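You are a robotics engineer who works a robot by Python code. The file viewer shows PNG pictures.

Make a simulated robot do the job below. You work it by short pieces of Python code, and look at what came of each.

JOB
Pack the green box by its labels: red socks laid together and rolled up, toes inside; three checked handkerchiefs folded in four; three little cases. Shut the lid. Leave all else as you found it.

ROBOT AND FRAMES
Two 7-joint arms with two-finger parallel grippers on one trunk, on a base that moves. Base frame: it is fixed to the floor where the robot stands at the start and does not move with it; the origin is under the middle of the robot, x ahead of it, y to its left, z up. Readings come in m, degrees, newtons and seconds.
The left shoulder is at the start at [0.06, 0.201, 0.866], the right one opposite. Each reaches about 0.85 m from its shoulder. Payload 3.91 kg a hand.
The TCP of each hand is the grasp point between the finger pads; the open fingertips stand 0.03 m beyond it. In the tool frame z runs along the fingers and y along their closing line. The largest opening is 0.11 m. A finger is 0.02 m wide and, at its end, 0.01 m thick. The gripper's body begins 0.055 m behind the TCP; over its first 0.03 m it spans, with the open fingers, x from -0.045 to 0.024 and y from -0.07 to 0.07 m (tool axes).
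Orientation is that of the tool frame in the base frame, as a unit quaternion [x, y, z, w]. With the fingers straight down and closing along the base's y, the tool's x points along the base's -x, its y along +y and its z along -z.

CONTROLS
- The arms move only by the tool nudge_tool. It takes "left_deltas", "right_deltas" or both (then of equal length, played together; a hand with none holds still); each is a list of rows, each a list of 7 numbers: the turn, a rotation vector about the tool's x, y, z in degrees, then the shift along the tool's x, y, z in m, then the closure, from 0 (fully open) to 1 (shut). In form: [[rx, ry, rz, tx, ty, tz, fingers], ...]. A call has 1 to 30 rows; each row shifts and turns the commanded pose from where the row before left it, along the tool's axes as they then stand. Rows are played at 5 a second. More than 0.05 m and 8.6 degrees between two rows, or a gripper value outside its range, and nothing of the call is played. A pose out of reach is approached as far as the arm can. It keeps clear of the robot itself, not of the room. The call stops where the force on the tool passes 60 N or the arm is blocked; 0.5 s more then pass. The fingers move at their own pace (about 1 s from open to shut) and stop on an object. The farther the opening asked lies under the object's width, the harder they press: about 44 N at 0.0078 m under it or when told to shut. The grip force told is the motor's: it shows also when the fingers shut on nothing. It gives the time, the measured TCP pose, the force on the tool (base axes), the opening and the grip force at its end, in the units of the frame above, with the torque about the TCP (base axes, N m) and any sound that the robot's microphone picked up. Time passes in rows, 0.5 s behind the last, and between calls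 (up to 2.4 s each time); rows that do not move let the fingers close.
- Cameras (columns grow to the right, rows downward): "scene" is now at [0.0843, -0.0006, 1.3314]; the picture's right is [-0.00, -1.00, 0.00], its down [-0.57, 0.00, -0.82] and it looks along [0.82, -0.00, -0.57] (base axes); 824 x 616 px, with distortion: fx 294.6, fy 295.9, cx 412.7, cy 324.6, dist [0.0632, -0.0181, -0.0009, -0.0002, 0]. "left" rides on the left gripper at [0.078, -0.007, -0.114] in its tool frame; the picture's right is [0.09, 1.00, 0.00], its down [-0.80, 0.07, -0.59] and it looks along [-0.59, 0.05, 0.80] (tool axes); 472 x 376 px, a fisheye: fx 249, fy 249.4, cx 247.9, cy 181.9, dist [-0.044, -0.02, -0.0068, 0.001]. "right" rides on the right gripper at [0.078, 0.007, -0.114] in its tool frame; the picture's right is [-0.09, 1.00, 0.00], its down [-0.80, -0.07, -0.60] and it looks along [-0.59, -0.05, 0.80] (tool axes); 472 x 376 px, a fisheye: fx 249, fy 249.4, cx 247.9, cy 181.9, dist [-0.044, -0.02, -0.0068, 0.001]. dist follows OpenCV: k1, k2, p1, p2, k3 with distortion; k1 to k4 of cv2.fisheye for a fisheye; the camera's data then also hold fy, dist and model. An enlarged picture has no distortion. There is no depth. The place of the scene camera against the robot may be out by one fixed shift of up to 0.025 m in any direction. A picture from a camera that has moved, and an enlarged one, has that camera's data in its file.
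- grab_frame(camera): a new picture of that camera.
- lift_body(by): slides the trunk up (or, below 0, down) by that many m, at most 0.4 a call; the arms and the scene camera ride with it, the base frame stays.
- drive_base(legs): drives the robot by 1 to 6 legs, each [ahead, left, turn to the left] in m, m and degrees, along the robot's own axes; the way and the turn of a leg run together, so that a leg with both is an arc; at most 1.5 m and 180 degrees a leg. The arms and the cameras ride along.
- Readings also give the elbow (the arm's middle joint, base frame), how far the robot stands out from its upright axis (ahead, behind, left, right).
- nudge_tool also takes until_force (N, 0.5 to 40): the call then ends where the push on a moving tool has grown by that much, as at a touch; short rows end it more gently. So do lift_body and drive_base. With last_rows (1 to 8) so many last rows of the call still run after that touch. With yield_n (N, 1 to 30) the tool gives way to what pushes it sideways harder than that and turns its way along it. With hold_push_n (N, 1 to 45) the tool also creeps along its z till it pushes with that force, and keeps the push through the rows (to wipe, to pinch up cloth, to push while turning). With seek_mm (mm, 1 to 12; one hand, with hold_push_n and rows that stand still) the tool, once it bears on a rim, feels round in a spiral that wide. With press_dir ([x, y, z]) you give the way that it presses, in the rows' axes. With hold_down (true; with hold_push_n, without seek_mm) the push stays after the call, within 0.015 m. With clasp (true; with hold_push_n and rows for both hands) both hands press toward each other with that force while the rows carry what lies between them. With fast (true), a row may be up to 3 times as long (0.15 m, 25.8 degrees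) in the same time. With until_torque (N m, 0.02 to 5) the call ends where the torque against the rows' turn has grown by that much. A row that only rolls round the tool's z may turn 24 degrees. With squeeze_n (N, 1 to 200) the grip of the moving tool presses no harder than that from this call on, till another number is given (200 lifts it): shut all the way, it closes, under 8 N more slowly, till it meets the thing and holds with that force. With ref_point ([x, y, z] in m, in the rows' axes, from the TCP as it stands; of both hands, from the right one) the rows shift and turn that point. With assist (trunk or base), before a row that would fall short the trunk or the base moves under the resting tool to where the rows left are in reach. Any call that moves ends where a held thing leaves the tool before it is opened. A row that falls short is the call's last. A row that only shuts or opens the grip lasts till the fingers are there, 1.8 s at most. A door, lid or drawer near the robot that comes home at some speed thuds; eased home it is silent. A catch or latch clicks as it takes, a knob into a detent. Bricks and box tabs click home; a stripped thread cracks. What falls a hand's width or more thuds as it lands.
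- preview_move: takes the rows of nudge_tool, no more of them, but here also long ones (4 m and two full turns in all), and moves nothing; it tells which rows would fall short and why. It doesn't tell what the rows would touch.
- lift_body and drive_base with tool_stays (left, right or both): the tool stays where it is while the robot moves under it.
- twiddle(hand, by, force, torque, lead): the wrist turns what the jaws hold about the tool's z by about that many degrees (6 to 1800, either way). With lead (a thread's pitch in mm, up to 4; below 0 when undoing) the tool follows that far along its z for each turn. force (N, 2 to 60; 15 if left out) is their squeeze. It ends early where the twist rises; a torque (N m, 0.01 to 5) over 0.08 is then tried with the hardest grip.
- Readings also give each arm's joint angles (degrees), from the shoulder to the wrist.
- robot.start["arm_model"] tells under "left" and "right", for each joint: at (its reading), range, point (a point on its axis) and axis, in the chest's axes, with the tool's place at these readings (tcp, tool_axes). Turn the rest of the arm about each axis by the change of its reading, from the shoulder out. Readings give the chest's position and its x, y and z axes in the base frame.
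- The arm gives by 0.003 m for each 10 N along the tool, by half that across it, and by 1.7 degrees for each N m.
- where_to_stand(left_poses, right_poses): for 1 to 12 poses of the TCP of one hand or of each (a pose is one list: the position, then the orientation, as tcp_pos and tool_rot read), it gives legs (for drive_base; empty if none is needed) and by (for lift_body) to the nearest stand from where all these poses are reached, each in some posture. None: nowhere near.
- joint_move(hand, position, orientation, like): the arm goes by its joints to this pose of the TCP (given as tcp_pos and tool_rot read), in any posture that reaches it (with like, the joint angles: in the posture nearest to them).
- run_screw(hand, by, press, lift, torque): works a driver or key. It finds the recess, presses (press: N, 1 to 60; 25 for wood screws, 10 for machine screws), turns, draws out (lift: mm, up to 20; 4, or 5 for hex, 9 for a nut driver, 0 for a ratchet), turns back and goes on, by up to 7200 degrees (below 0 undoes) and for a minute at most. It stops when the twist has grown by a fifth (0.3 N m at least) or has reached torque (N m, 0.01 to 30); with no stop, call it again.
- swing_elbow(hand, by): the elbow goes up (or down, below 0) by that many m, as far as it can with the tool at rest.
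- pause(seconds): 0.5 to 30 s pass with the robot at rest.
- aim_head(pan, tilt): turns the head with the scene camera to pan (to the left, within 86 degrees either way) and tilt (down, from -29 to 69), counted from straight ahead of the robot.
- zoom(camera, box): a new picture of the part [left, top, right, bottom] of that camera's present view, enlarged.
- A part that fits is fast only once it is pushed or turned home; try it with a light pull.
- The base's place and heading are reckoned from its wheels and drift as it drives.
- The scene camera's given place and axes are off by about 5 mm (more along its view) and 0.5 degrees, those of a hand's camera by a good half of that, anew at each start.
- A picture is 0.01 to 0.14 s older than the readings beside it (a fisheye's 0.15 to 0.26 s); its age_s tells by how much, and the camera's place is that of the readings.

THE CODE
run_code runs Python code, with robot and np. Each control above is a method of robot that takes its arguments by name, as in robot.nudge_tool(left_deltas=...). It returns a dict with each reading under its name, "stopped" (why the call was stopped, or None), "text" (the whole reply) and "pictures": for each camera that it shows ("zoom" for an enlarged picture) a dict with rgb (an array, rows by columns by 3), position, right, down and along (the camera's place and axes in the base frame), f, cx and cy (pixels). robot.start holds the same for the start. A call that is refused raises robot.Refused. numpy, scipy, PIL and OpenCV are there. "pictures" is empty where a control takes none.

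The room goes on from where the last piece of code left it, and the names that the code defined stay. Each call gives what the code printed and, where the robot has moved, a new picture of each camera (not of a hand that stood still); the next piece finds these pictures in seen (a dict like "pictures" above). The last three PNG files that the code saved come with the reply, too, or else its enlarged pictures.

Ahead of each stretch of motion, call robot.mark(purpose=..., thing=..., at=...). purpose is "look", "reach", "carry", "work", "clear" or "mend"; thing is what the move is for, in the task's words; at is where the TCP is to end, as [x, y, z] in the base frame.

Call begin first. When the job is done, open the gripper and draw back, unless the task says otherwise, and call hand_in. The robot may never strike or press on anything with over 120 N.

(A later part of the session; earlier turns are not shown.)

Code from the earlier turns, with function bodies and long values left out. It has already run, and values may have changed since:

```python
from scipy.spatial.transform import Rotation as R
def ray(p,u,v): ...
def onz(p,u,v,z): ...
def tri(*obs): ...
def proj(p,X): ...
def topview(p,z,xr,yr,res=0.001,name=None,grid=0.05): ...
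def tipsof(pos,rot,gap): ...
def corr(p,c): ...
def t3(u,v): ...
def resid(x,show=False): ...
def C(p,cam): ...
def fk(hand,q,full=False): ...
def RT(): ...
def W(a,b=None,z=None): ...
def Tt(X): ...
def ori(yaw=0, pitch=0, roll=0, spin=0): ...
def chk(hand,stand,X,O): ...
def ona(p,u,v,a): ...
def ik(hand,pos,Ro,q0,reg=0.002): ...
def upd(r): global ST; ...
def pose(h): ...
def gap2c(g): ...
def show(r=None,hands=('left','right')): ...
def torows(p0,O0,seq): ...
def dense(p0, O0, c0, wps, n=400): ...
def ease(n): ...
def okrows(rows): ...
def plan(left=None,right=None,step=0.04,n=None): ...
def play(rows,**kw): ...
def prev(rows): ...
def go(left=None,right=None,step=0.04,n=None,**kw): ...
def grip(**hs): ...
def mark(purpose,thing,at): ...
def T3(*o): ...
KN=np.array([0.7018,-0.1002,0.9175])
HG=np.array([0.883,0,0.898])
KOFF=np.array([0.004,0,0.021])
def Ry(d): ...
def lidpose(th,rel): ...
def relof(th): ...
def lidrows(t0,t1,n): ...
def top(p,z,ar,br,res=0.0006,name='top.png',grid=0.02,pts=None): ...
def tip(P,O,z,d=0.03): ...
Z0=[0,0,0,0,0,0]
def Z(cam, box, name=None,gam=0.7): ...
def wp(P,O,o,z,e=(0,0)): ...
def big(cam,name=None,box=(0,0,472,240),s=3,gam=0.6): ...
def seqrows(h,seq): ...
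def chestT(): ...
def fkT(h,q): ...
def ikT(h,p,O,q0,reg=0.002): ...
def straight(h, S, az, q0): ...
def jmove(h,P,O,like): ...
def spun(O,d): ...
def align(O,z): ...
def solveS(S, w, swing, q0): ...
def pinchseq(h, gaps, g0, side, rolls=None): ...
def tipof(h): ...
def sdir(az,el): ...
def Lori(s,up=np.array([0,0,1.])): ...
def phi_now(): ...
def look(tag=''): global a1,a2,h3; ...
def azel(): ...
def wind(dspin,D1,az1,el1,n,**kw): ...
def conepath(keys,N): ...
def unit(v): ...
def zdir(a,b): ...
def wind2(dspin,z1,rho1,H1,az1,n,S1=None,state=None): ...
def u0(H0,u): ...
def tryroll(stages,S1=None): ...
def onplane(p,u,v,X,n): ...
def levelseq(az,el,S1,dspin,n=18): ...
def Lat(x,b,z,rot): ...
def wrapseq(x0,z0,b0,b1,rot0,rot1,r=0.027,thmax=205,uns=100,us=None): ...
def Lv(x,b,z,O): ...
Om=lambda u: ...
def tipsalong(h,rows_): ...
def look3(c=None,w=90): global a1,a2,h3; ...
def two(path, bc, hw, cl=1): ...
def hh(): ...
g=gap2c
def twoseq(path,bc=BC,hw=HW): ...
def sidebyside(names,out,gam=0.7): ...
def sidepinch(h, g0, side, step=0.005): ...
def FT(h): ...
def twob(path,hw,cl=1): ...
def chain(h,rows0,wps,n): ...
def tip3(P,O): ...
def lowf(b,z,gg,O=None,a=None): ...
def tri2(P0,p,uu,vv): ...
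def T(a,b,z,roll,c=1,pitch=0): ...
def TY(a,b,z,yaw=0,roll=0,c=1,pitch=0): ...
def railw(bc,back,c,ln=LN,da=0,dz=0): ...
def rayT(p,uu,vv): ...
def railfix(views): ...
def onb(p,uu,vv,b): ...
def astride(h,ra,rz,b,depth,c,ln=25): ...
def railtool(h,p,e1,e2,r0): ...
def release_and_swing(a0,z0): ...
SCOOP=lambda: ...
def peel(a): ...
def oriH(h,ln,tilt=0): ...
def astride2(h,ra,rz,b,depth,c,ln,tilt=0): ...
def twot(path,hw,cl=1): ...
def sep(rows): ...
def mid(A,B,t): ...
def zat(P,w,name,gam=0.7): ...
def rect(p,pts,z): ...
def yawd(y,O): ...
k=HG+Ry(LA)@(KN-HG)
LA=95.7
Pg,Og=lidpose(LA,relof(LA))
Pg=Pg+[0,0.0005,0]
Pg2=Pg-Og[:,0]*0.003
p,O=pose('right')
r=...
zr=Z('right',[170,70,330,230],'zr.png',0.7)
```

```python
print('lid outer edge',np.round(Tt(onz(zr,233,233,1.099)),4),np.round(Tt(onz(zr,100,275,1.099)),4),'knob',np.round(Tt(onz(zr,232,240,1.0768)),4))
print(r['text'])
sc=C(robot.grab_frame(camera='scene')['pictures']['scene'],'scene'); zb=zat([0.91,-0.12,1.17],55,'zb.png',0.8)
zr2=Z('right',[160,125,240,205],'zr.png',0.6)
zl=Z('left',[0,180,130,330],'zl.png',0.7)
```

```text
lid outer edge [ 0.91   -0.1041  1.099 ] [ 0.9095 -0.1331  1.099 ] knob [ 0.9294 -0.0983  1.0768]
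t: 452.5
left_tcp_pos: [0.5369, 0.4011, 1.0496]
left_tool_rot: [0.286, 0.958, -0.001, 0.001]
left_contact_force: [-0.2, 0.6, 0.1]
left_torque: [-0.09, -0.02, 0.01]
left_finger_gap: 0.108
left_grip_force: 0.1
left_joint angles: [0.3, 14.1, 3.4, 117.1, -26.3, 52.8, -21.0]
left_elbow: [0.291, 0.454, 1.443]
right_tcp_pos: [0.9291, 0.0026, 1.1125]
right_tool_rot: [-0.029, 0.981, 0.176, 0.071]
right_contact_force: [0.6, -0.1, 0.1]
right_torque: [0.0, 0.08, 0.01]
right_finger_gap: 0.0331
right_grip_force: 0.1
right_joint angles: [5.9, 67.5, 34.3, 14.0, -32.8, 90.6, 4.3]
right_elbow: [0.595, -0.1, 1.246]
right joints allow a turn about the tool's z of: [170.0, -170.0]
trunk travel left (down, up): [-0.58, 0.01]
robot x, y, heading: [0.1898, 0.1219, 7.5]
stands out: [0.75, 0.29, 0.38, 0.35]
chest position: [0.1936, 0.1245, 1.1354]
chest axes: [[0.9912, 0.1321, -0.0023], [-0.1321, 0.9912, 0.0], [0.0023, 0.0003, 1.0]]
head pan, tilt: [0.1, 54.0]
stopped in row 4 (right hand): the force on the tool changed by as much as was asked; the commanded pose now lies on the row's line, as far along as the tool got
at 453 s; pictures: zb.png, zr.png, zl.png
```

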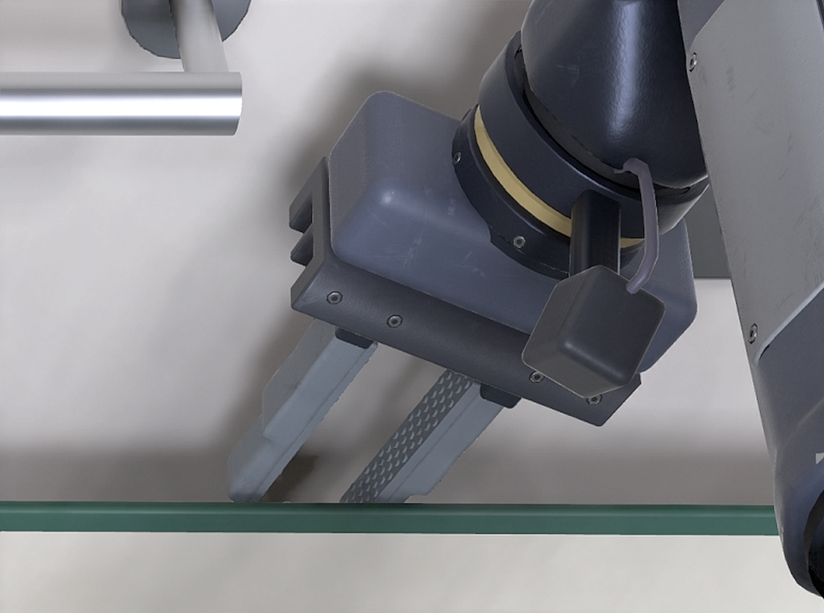

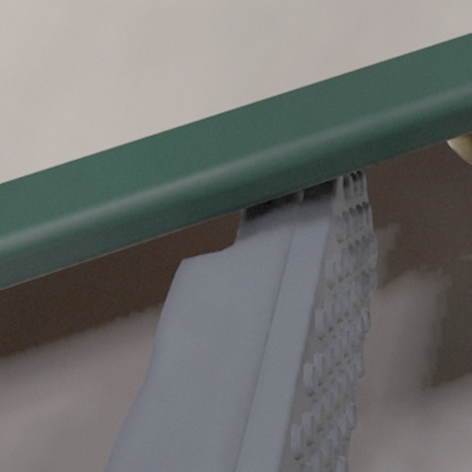

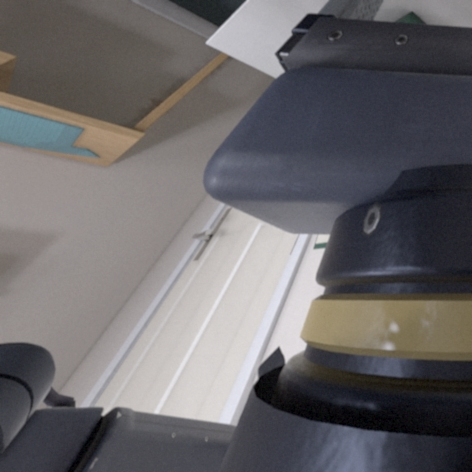

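```python
zs=Z('scene',[440,120,600,240],'zs.png',0.9)
zr2=Z('right',[380,270,472,362],'zr.png',0.7)
zr3=Z('right',[20,290,130,376],'zr3.png',0.7)
```

```text
at 453 s; pictures: zs.png, zr.png, zr3.png
```

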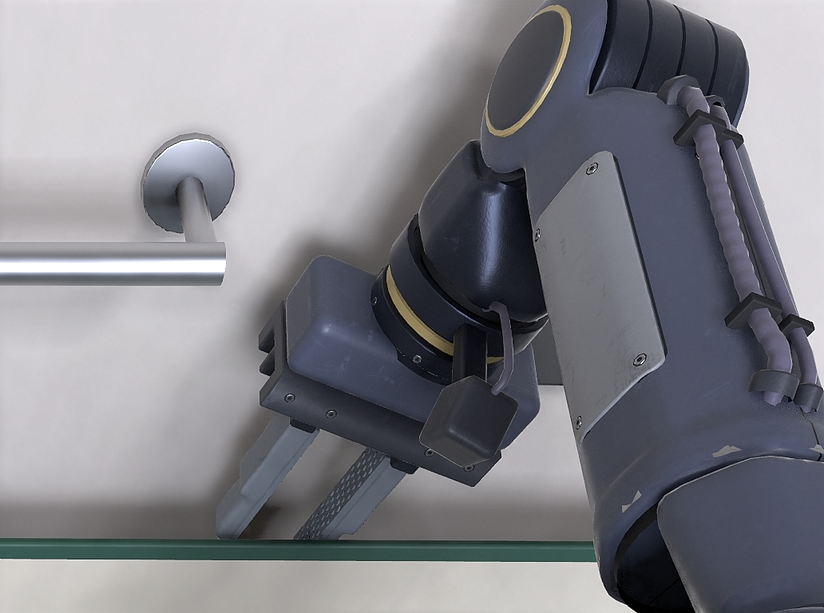

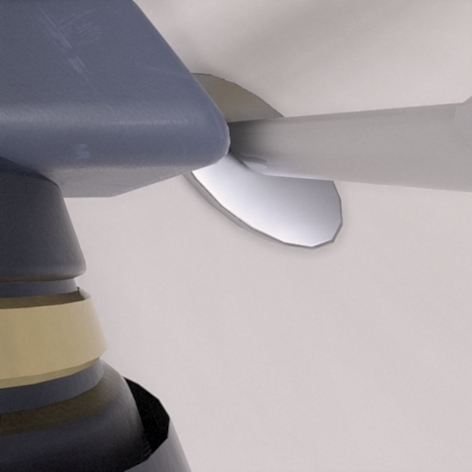

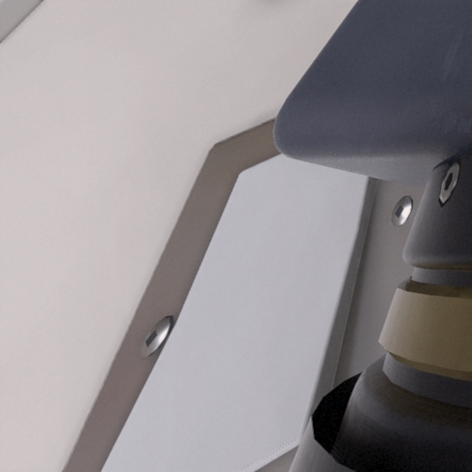

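```python
print('plate centre by height',np.round(Tt(onz(zs,189,186,1.241)),4),'tri',T3((zs,189,186),(zr2,250,152)))
print('rail end',np.round(ona(zs,224,264,0.892),4))
p,O=pose('right')
for nm,q in dict(motor_front=(-0.045,0,-0.055),motor_frontL=(-0.045,0.03,-0.055),motor_back=(-0.045,0,-0.10),endL=(0,0.07,-0.055),endL_back=(0,0.07,-0.10)).items(): print(nm,np.round(p+O@np.array(q),4))
```

```text
plate centre by height [ 0.9601 -0.0435  1.241 ] tri (array([ 0.959 , -0.043 ,  1.2411]), [0.0005, 0.0005])
rail end [ 0.892  -0.0498  1.2426]
motor_front [ 0.9572 -0.1345  1.1703]
motor_frontL [ 0.9582 -0.1064  1.1805]
motor_back [ 0.9495 -0.1494  1.212 ]
endL [ 0.9153 -0.0647  1.1874]
endL_back [ 0.9076 -0.0796  1.2292]
at 453 s; pictures: none, as the robot has not moved
```

```python
c0=np.array([0.9111,-0.1247,1.143])+Og@np.array([0.078,0.007,-0.114])
print(tri2([0.923,-0.1084,1.0768],zr,197,243),tri2([0.9249,-0.0895,1.0768],zr,267,224))
print(np.round(Tt(onz(zr,197,243,1.0768)),4),np.round(Tt(onz(zr,267,224,1.0768)),4))
print('lid edge',tri2([0.9068,-0.1057,1.099],zr,226,235))
print('lid top in scene',np.round(Tt(onz(zs,250,540,1.099)),4),np.round(ona(zs,250,540,0.907),4))
```

```text
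(array([ 0.9084, -0.1132,  1.0997]), np.float64(0.0019)) (array([ 0.9091, -0.0976,  1.1006]), np.float64(0.0011))
[ 0.9268 -0.1075  1.0768] [ 0.928  -0.0884  1.0768]
lid edge (array([ 0.8938, -0.1116,  1.1194]), np.float64(0.0007))
lid top in scene [ 0.9104 -0.0915  1.099 ] [ 0.907  -0.0905  1.1015]
at 453 s; pictures: none, as the robot has not moved
```

```python
zs=Z('scene',[395,205,595,305],'zs.png',0.8)
```

```text
at 453 s; pictures: zs.png
```

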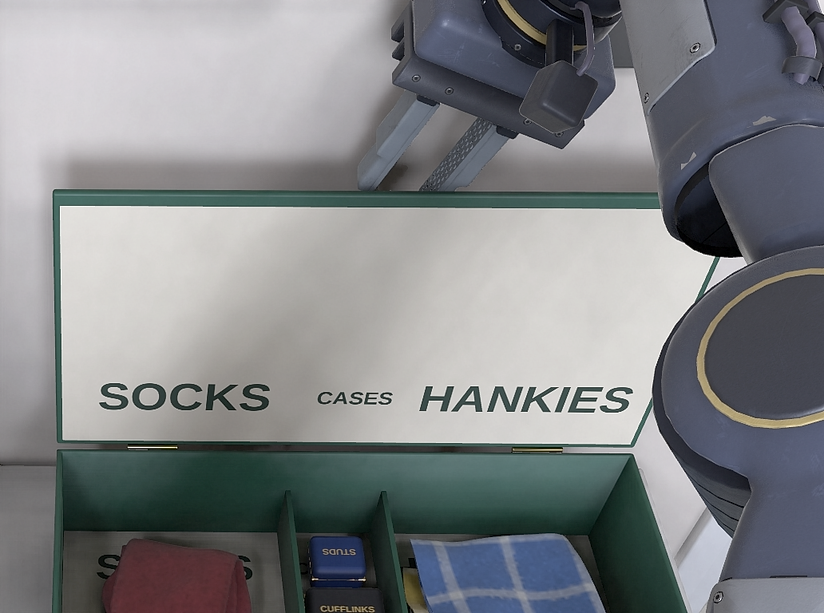

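```python
LA=96.6; k=HG+Ry(LA)@(KN-HG)
Os=Og@R.from_euler('z',-5,degrees=True).as_matrix()
p,O=pose('right'); print('knob in tool',np.round(Og.T@(k-p),4))
dz=(Og.T@(k-p))[2]-0.0225
seq=[(p-Og[:,2]*0.0005,Os,g(0.031))]+[(p+Og[:,2]*dz*f,Os,g(0.031)) for f in (0.1,0.25,0.45,0.65,0.85,1.0)]
r=play({'right':seqrows('right',seq)},until_force=4)
p,O=pose('right'); print('knob in tool',np.round(O.T@(k-p),4))
zr=Z('right',[170,70,330,230],'zr.png',0.7)
```

```text
knob in tool [ 0.0055 -0.0011  0.0383]
right p [ 0.9252 -0.1069  1.0971] z [ 0.16  0.33 -0.93] y [-0.05  0.94  0.33] F [ 0.8 -0.1  0. ] gap 0.03 gf 0.1 q [  6.  69.  34.  14. -33.  90.  -1.]
  | right joints allow a turn about the tool's z of: [170.0, -170.0]
knob in tool [ 0.0057 -0.0006  0.0217]
at 454 s; pictures: scene, right, zr.png
```

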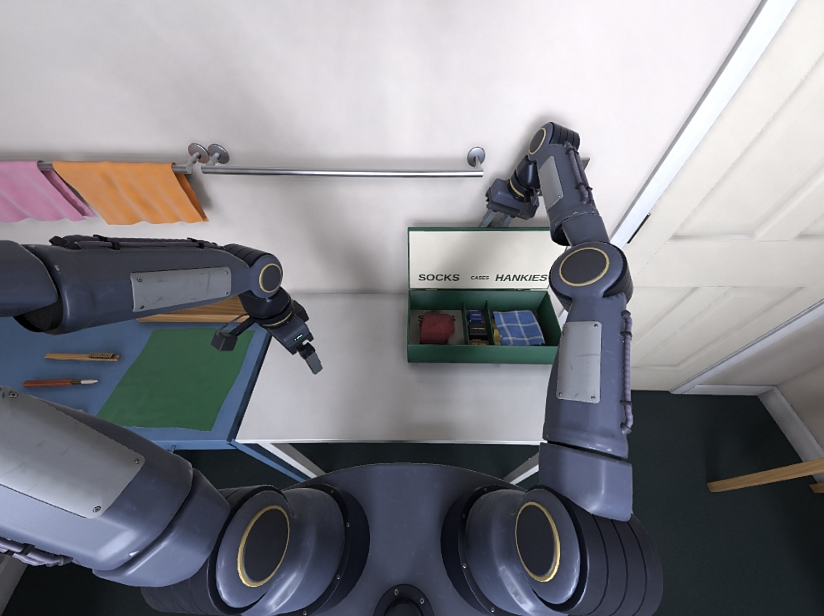

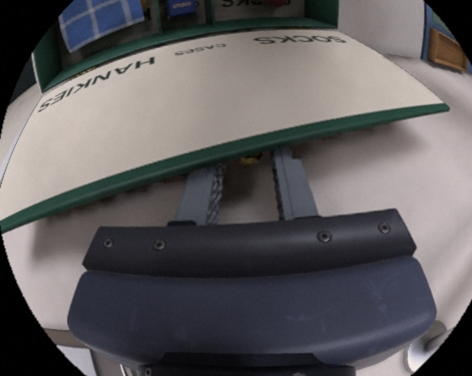

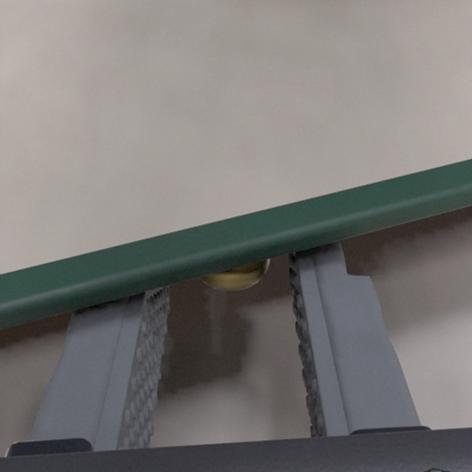

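```python
print(pose('right'))
print(HG,KN,KOFF,LA)
sc=robot.grab_frame(camera='scene')['pictures']['scene']
rr=robot.grab_frame(camera='right')['pictures']['right']
from PIL import Image
Image.fromarray(sc['rgb']).resize((1236,924)).save('sc.png')
Image.fromarray(rr['rgb']).resize((944,752)).save('rr.png')
```

```text
(array([ 0.9252, -0.1069,  1.0971]), array([[-0.985 , -0.0549,  0.1637],
       [ 0.003 ,  0.9425,  0.3342],
       [-0.1726,  0.3297, -0.9282]]))
[0.883 0.    0.898] [ 0.7018 -0.1002  0.9175] [0.004 0.    0.021] 96.6
at 454 s; pictures: sc.png, rr.png
```

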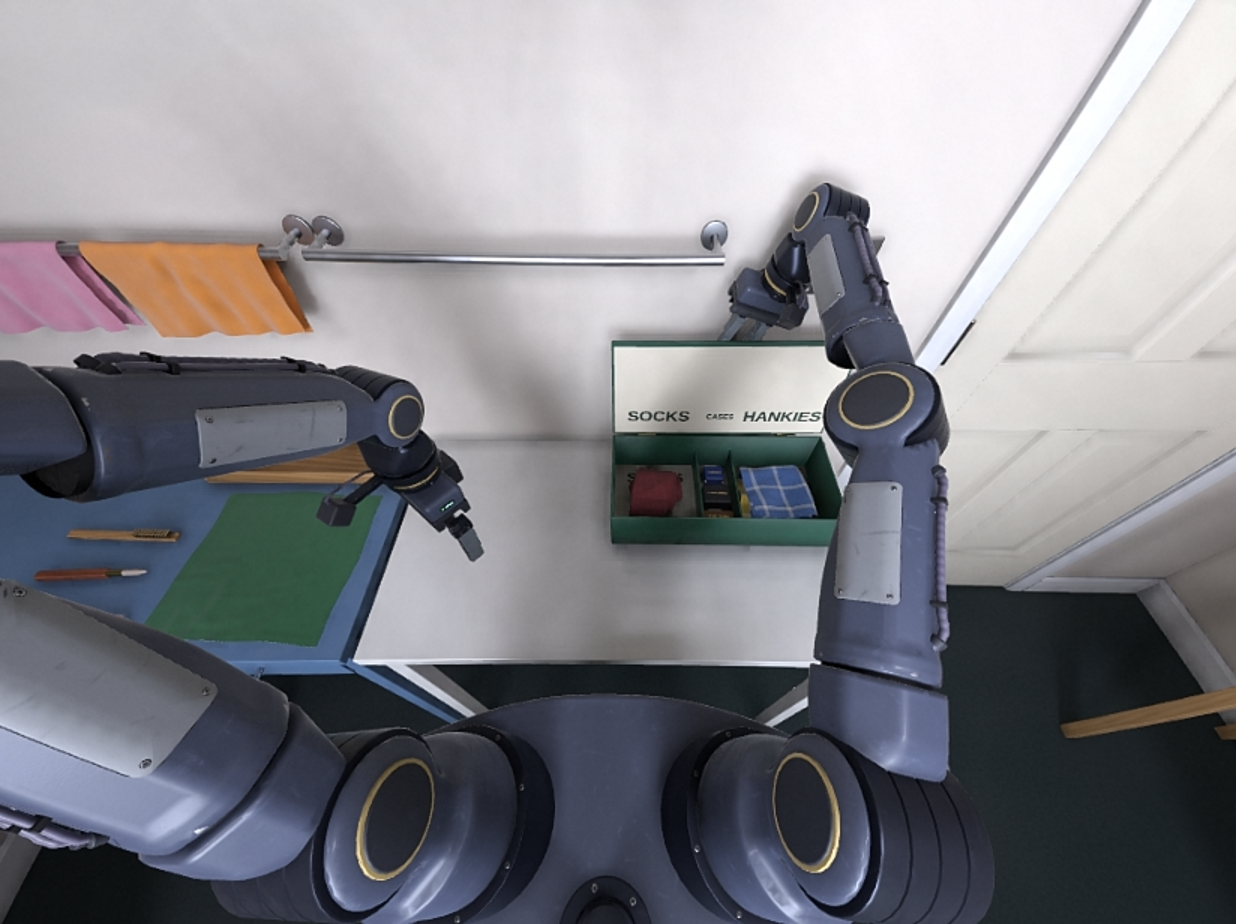

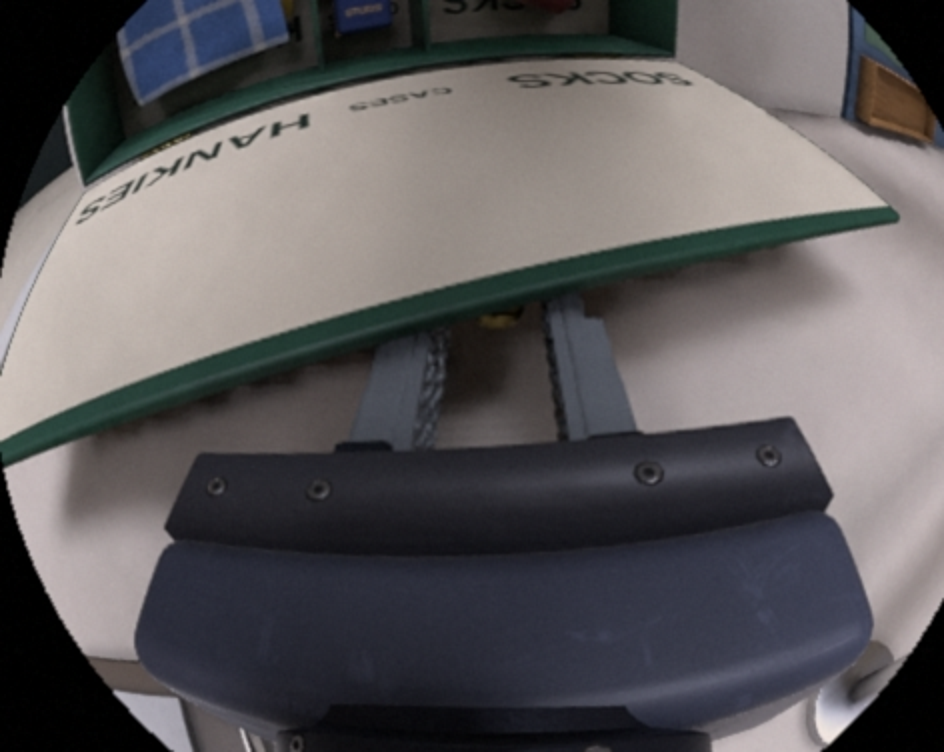

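```python
p,O=pose('right')
mark('reach','knob of the lid',p)
r=play({'right':[Z0+[1]]},squeeze_n=12)
print(r['text'])
rr=robot.grab_frame(camera='right')['pictures']['right']
Image.fromarray((255*(rr['rgb']/255.)**0.7).astype(np.uint8)).resize((944,752)).save('rr.png')
```

```text
right p [ 0.9254 -0.1055  1.0978] z [ 0.16  0.34 -0.93] y [-0.05  0.94  0.33] F [1.1 2.6 2.3] gap 0.0175 gf 9.8 q [  6.  70.  34.  13. -33.  90.  -1.]
  | right joints allow a turn about the tool's z of: [170.0, -170.0]
t: 456.0
left_tcp_pos: [0.537, 0.4015, 1.0493]
left_tool_rot: [0.286, 0.958, -0.002, 0.0]
left_contact_force: [-0.1, 0.5, 0.1]
left_mean force: [-0.05, 0.48, 0.04]
left_torque: [-0.07, -0.01, 0.01]
left_finger_gap: 0.108
left_grip_force: 0.1
left_joint angles: [0.3, 14.1, 3.4, 117.1, -26.3, 52.8, -21.0]
left_elbow: [0.291, 0.454, 1.443]
right_tcp_pos: [0.9313, 0.0097, 1.0978]
right_tool_rot: [-0.074, 0.979, 0.175, 0.073]
right_contact_force: [0.8, 2.7, 2.3]
right_mean force: [0.56, 0.93, 0.88]
right_torque: [0.01, 0.06, -0.01]
right_finger_gap: 0.0175
right_grip_force: 9.8
right_joint angles: [5.5, 69.5, 34.1, 12.6, -32.7, 90.5, -1.1]
right_elbow: [0.599, -0.094, 1.236]
right joints allow a turn about the tool's z of: [170.0, -170.0]
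trunk travel left (down, up): [-0.58, 0.01]
robot x, y, heading: [0.1898, 0.1219, 7.5]
stands out: [0.75, 0.29, 0.38, 0.34]
chest position: [0.1936, 0.1249, 1.1355]
chest axes: [[0.9912, 0.1322, -0.0023], [-0.1322, 0.9912, -0.0004], [0.0022, 0.0007, 1.0]]
head pan, tilt: [0.1, 54.0]
at 456 s; pictures: scene, right, rr.png
```

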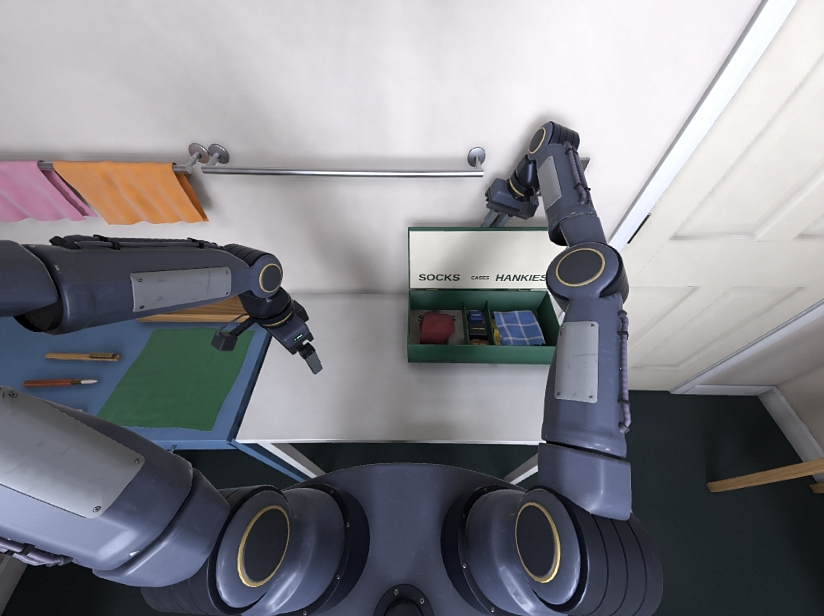

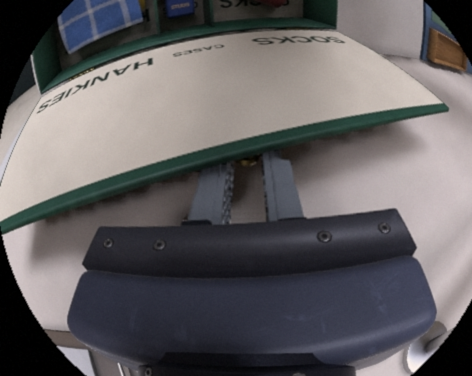

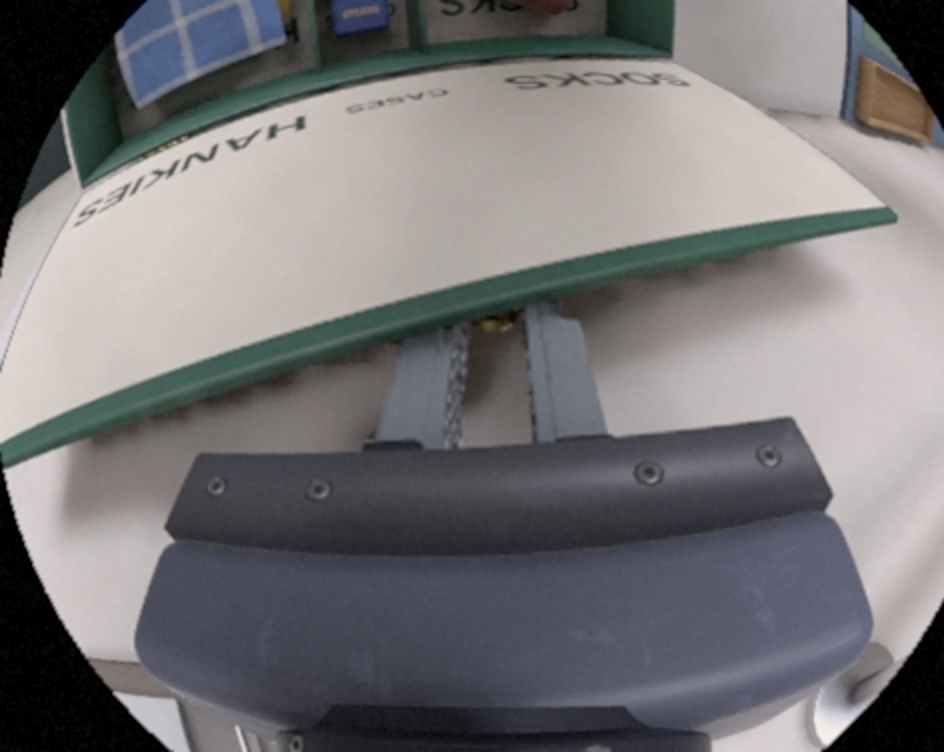

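```python
p,O=pose('right')
k0=HG+Ry(LA)@(KN-HG)
koff=O.T@(k0-p); print('knob in tool',koff)
Rz=lambda d:R.from_euler('z',d,degrees=True).as_matrix()
Oref=lidpose(LA,relof(LA))[1]
dv=R.from_matrix(Oref.T@O).as_rotvec(); print('dev',np.degrees(dv))
def shutpose(th):
    w=np.clip((th-(LA-25))/25,0,1)
    Ot=lidpose(th,relof(th))[1]@R.from_rotvec(dv*w).as_matrix()
    k=HG+Ry(th)@(KN-HG)
    return k-Ot@koff,Ot
ths=LA+(7-LA)*ease(20)
rowsA=seqrows('right',[(*shutpose(t),1) for t in ths])
print(okrows(rowsA), np.round(ths,1))
for t in [LA,85,70,50,30,7,0]:
    pp,OO=shutpose(t); print(t,pp.round(4),OO[:,2].round(2))
print(robot.preview_move(right_deltas=rowsA)['text'])
```

```text
knob in tool [ 0.0059 -0.0022  0.0219]
dev [-0.3824 -0.413  -5.3824]
True [94.2 89.4 84.6 79.7 74.9 70.1 65.3 60.5 55.7 50.8 46.  41.2 36.4 31.6
 26.8 21.9 17.1 12.3  8.7  7. ]
96.6 [ 0.9254 -0.1055  1.0978] [ 0.16  0.34 -0.93]
85 [ 0.8845 -0.1057  1.1022] [ 0.34  0.33 -0.88]
70 [ 0.8352 -0.1058  1.0966] [ 0.42  0.34 -0.84]
50 [ 0.7743 -0.1054  1.0703] [ 0.53  0.34 -0.78]
30 [ 0.7257 -0.1047  1.0254] [ 0.63  0.33 -0.71]
7 [ 0.692  -0.1035  0.9575] [ 0.74  0.29 -0.61]
0 [ 0.6874 -0.1031  0.9349] [ 0.77  0.28 -0.57]
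every row is in reach
at 456 s; pictures: scene
```

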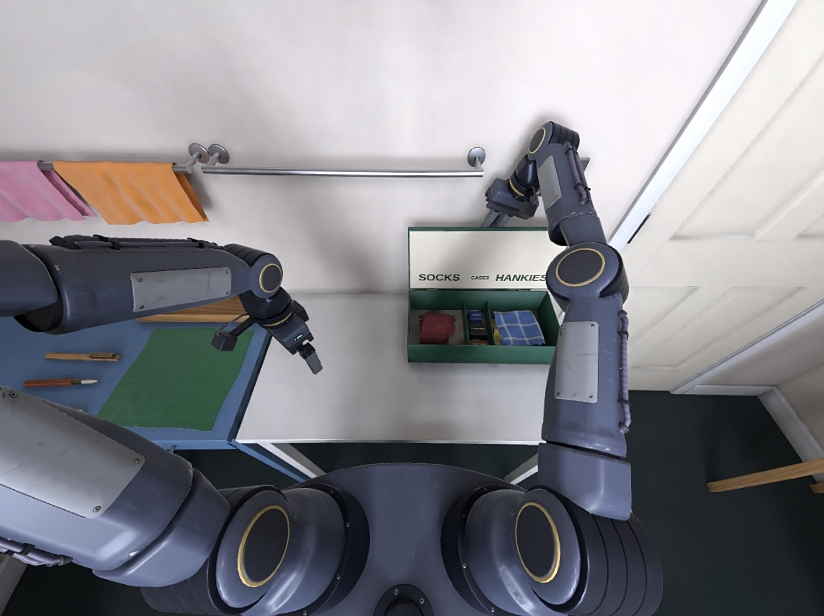

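```python
mark('work','lid of the green box',shutpose(0)[0])
r=play({'right':rowsA})
print(r['stopped'], r.get('sound'))
F=np.array(r['right_contact_force'])
if not r['stopped'] and np.linalg.norm(F)<15 and r['right_finger_gap']>0.012:
    rowsB=seqrows('right',[(*shutpose(t),1) for t in [5.8,4.6,3.4,2.4,1.6,0.9,0.3,-0.3,-0.9]])
    r=play({'right':rowsB},until_force=5)
    print(r['text'])
p,O=pose('right'); k=p+O@koff; print('knob',k, 'vs', KN)
```

```text
right p [ 0.692  -0.1052  0.9564] z [ 0.74  0.29 -0.61] y [-0.34  0.94  0.04] F [ 2.5  1.2 -0.6] gap 0.0175 gf 10.2 q [ 12.  36.  -5. 128. -31. -36.  -9.]
  | right joints allow a turn about the tool's z of: [330.0, -260.0]
None None
right p [ 0.6867 -0.1044  0.9327] z [ 0.77  0.28 -0.57] y [-0.34  0.94 -0.01] F [ 2.6 -1.5 -0.1] gap 0.0175 gf 9.5 q [ 11.  43.  -8. 129. -29. -46. -14.]
  | right joints allow a turn about the tool's z of: [330.0, -250.0]
t: 462.6
left_tcp_pos: [0.5372, 0.4008, 1.0495]
left_tool_rot: [0.286, 0.958, -0.001, 0.001]
left_contact_force: [0.1, 0.4, 0.1]
left_torque: [-0.06, 0.01, 0.0]
left_finger_gap: 0.108
left_grip_force: 0.1
left_joint angles: [0.3, 14.3, 3.4, 117.1, -26.4, 52.7, -21.0]
left_elbow: [0.292, 0.454, 1.444]
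right_tcp_pos: [0.6943, -0.0187, 0.9327]
right_tool_rot: [-0.21, 0.861, 0.104, 0.451]
right_contact_force: [2.8, -1.2, -0.1]
right_torque: [-0.1, 0.06, -0.06]
right_finger_gap: 0.0175
right_grip_force: 9.5
right_joint angles: [11.1, 42.7, -8.4, 129.3, -28.6, -45.9, -13.9]
right_elbow: [0.517, -0.163, 1.354]
right joints allow a turn about the tool's z of: [330.0, -250.0]
trunk travel left (down, up): [-0.58, 0.01]
robot x, y, heading: [0.1898, 0.1219, 7.5]
stands out: [0.52, 0.29, 0.38, 0.4]
chest position: [0.1933, 0.1241, 1.136]
chest axes: [[0.9912, 0.1321, -0.002], [-0.1321, 0.9912, 0.0003], [0.002, 0.0, 1.0]]
head pan, tilt: [0.1, 54.0]
knob [ 0.7012 -0.1016  0.9154] vs [ 0.7018 -0.1002  0.9175]
at 463 s; pictures: scene, right
```

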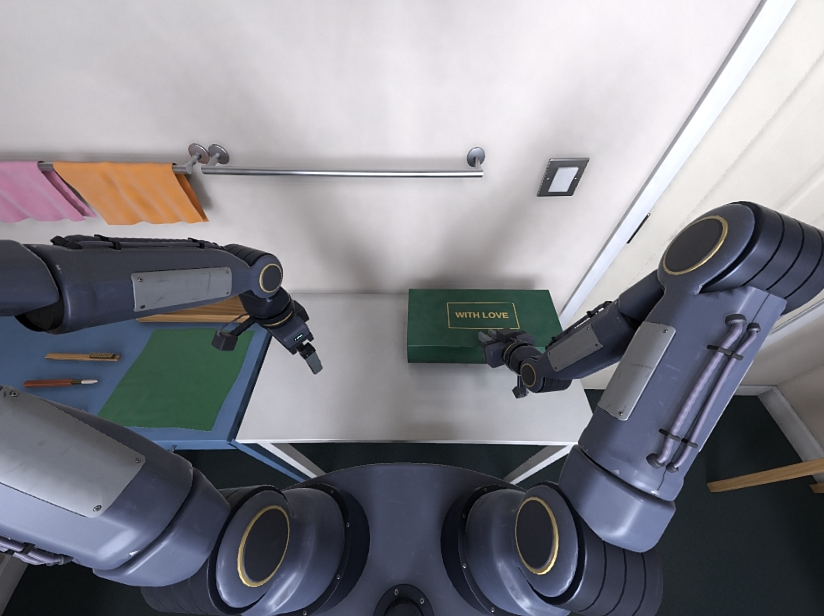

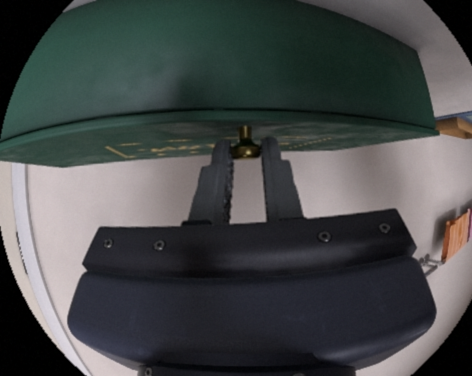

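```python
z1=Z('right',[160,70,320,190],'z1.png',0.5)
z2=Z('right',[0,90,120,180],'z2.png',0.5)
z3=Z('right',[350,80,470,170],'z3.png',0.5)
```

```text
at 463 s; pictures: z1.png, z2.png, z3.png
```

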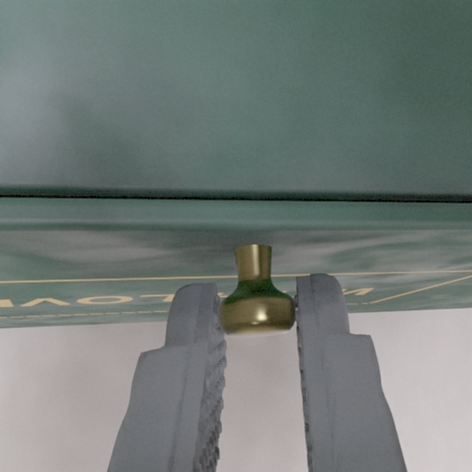

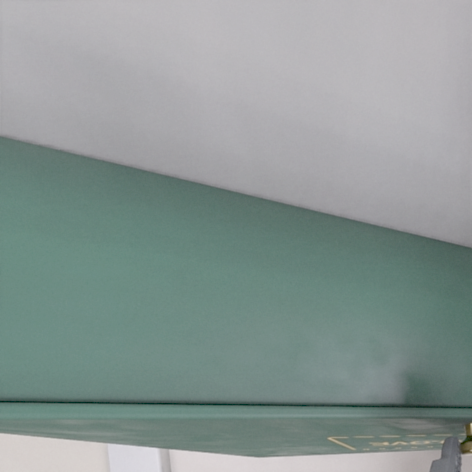

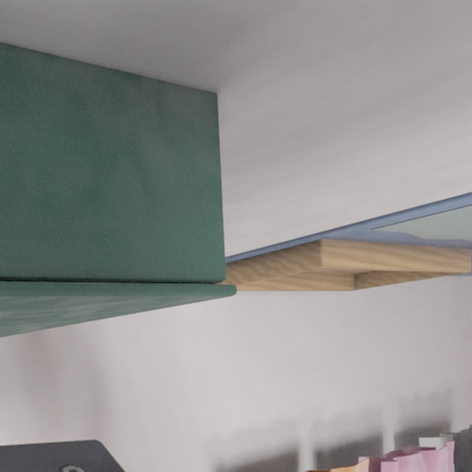

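```python
p,O=pose('right')
mark('work','lid of the green box',p+np.array([0,0,-0.003]))
rows=seqrows('right',[(p+np.array([0,0,-d]),O,1) for d in [0.001,0.002,0.003,0.004]])
r=play({'right':rows},until_force=4)
print(r['stopped'], r.get('sound'))
z1=Z('right',[160,70,320,190],'z1.png',0.5)
z3=Z('right',[350,80,470,170],'z3.png',0.5)
```

```text
STOPPED: stopped in row 3 (right hand): the force on the tool changed by as much as was asked; the commanded pose now lies on the row's line, as far along as the tool got
right p [ 0.6867 -0.1044  0.9327] z [ 0.77  0.27 -0.58] y [-0.34  0.94 -0.01] F [ 0.9 -1.8  0.2] gap 0.0175 gf 10.8 q [ 11.  43.  -8. 129. -29. -46. -14.]
  | right joints allow a turn about the tool's z of: [330.0, -250.0] | stopped in row 3 (right hand): the force on the tool changed by as much as was asked; the commanded pose now lies on the row's line, as far along as the tool got
stopped in row 3 (right hand): the force on the tool changed by as much as was asked; the commanded pose now lies on the row's line, as far along as the tool got None
at 464 s; pictures: scene, z1.png, z3.png
```

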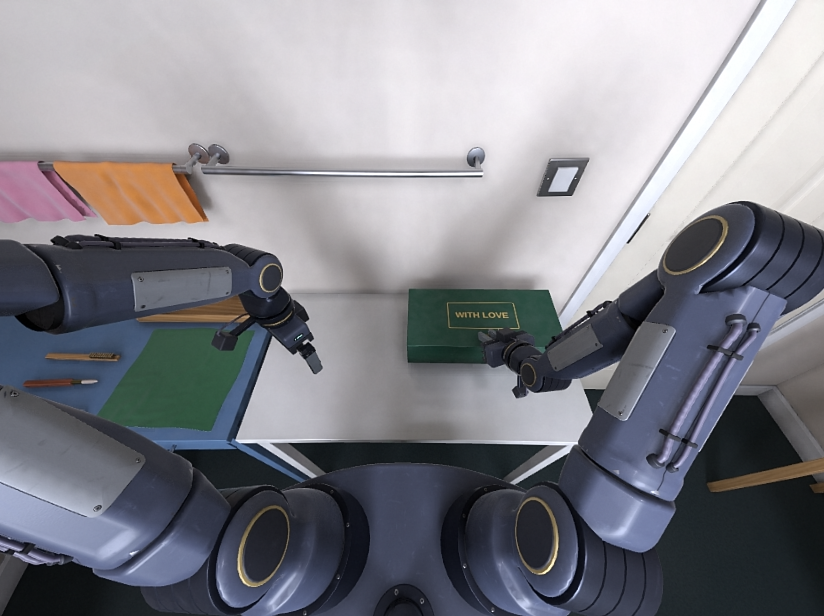

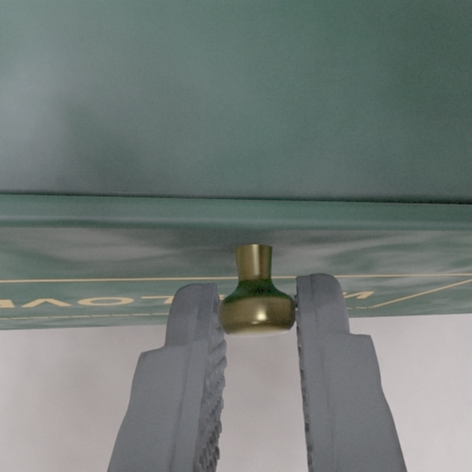

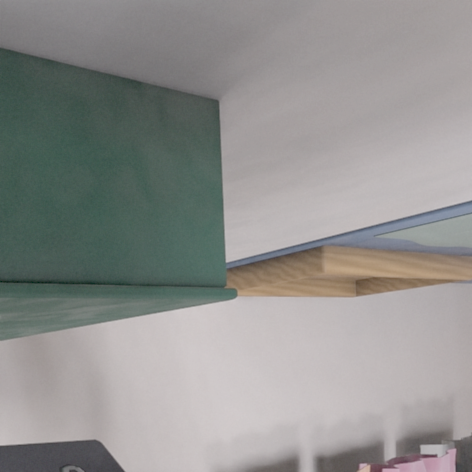

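```python
p,O=pose('right')
print(g(0.034))
p1=p-0.035*O[:,2]+np.array([0,0,0.004])
p2=np.array([0.585,-0.20,1.04])
mark('clear','lid of the green box',p2)
rows=chain('right',[Z0+[g(0.034)]],[(p1,O,g(0.04)),(p2,O,0.0)],8)
print(okrows(rows)); print(np.round(rows,3))
pv=robot.preview_move(right_deltas=rows)['text']; print(pv)
if okrows(rows) and 'every row' in pv:
    r=play({'right':rows},squeeze_n=200)
    print(r['text'])
```

```text
0.6909090909090909
True
[[ 0.     0.     0.     0.     0.     0.     0.691]
 [ 0.    -0.     0.    -0.001  0.001 -0.014  0.671]
 [ 0.     0.     0.    -0.002 -0.001 -0.026  0.622]
 [ 0.     0.     0.    -0.002 -0.005 -0.025  0.5  ]
 [ 0.     0.     0.    -0.002 -0.008 -0.025  0.378]
 [ 0.     0.     0.    -0.002 -0.011 -0.025  0.256]
 [ 0.     0.     0.    -0.002 -0.014 -0.024  0.134]
 [ 0.     0.     0.    -0.001 -0.013 -0.018  0.043]
 [ 0.     0.     0.    -0.001 -0.007 -0.008  0.   ]]
every row is in reach
right p [ 0.5858 -0.1996  1.0384] z [ 0.77  0.28 -0.57] y [-0.34  0.94 -0.01] F [0.5 0.5 0.9] gap 0.11 gf 0.0 q [ 30.   8. -12. 140. -78. -36.  18.]
  | right joints allow a turn about the tool's z of: [150.0, -190.0]
t: 466.9
left_tcp_pos: [0.5373, 0.4008, 1.0494]
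left_tool_rot: [0.286, 0.958, -0.001, 0.001]
left_contact_force: [0.2, 0.2, 0.1]
left_torque: [-0.03, 0.02, 0.0]
left_finger_gap: 0.108
left_grip_force: 0.1
left_joint angles: [0.3, 14.5, 3.4, 116.9, -26.4, 52.8, -21.0]
left_elbow: [0.293, 0.455, 1.443]
right_tcp_pos: [0.606, -0.1257, 1.0384]
right_tool_rot: [-0.21, 0.861, 0.107, 0.451]
right_contact_force: [0.4, 0.6, 0.9]
right_torque: [-0.1, 0.1, -0.04]
right_finger_gap: 0.11
right_grip_force: 0.0
right_joint angles: [30.5, 7.5, -11.7, 140.0, -78.5, -36.4, 18.4]
right_elbow: [0.333, -0.197, 1.443]
right joints allow a turn about the tool's z of: [150.0, -190.0]
trunk travel left (down, up): [-0.58, 0.01]
robot x, y, heading: [0.1898, 0.1219, 7.5]
stands out: [0.43, 0.29, 0.38, 0.42]
chest position: [0.1924, 0.124, 1.136]
chest axes: [[0.9912, 0.132, -0.0012], [-0.132, 0.9912, 0.0002], [0.0013, -0.0001, 1.0]]
head pan, tilt: [0.1, 54.0]
at 467 s; pictures: scene, right
```

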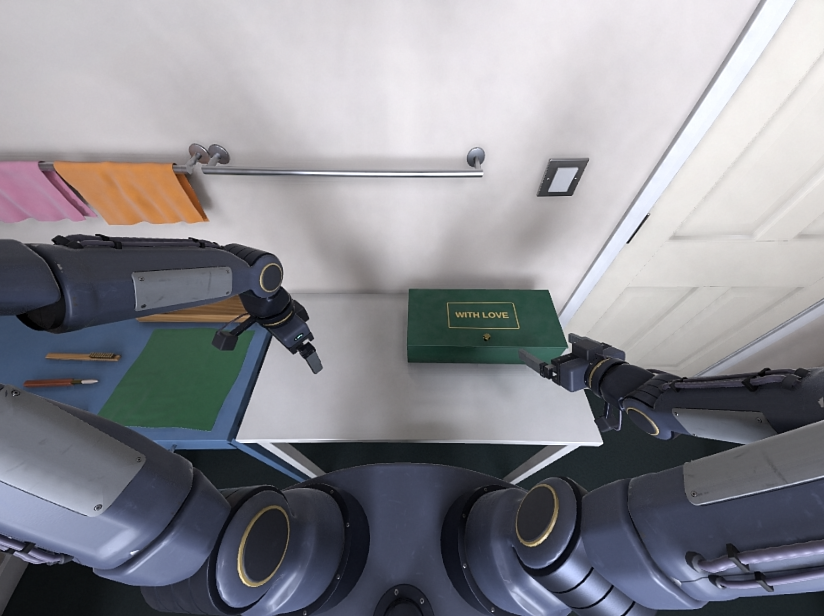

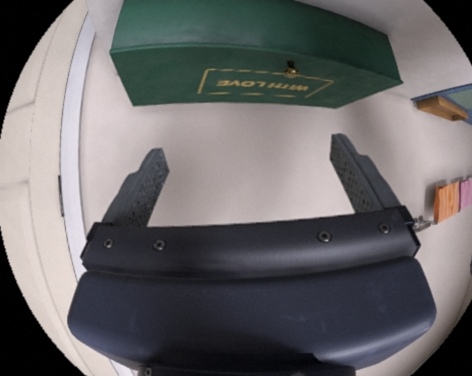

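```python
z1=Z('scene',[390,260,590,400],'z1.png',0.6)
z2=Z('right',[100,0,410,130],'z2.png',0.55)
st=robot.start['pictures']['scene']
Image.fromarray(st['rgb']).resize((1236,924)).save('start.png')
```

```text
at 467 s; pictures: z1.png, z2.png, start.png
```

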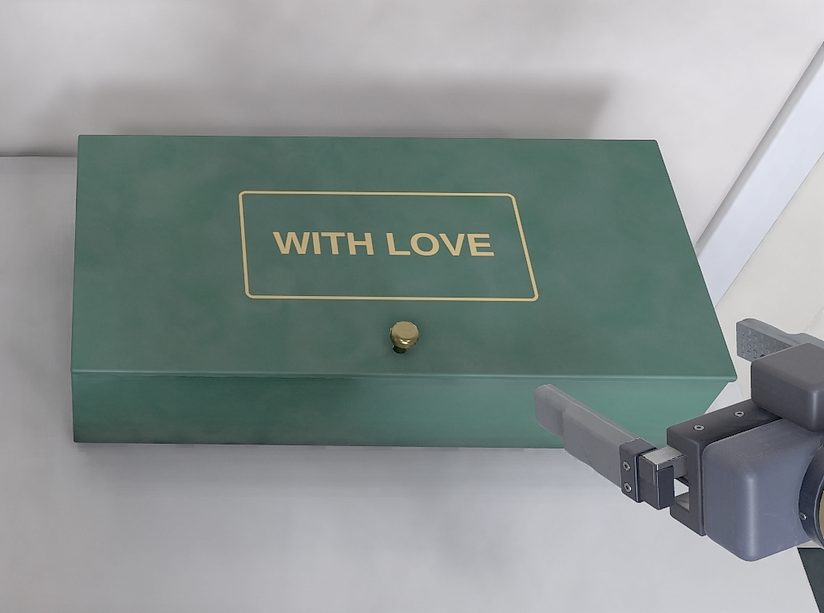

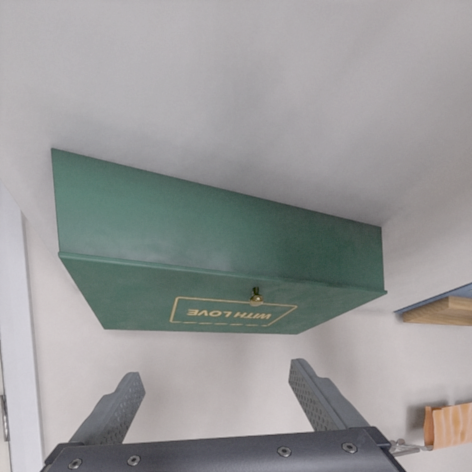

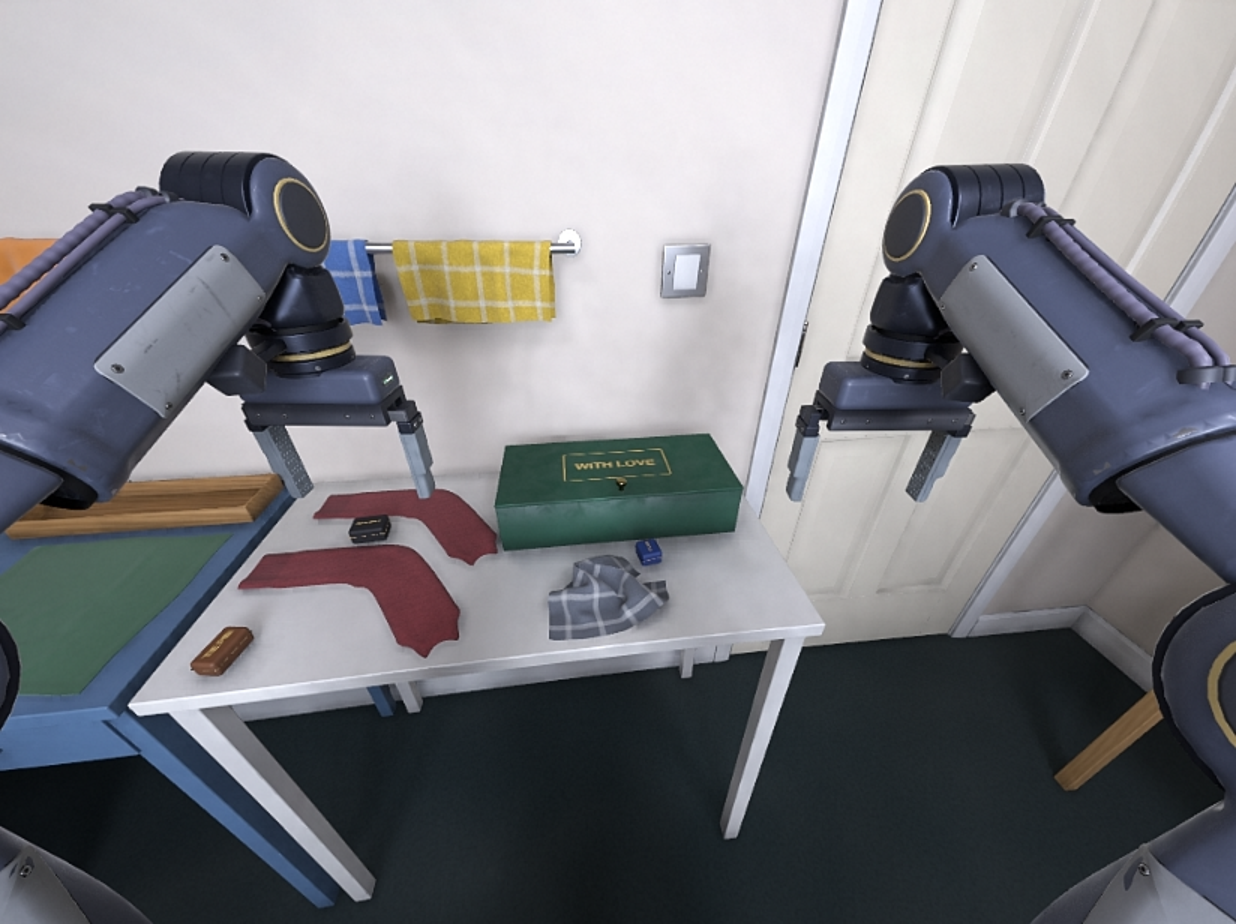

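Request:
hand_in()

```text
Handed in.
```

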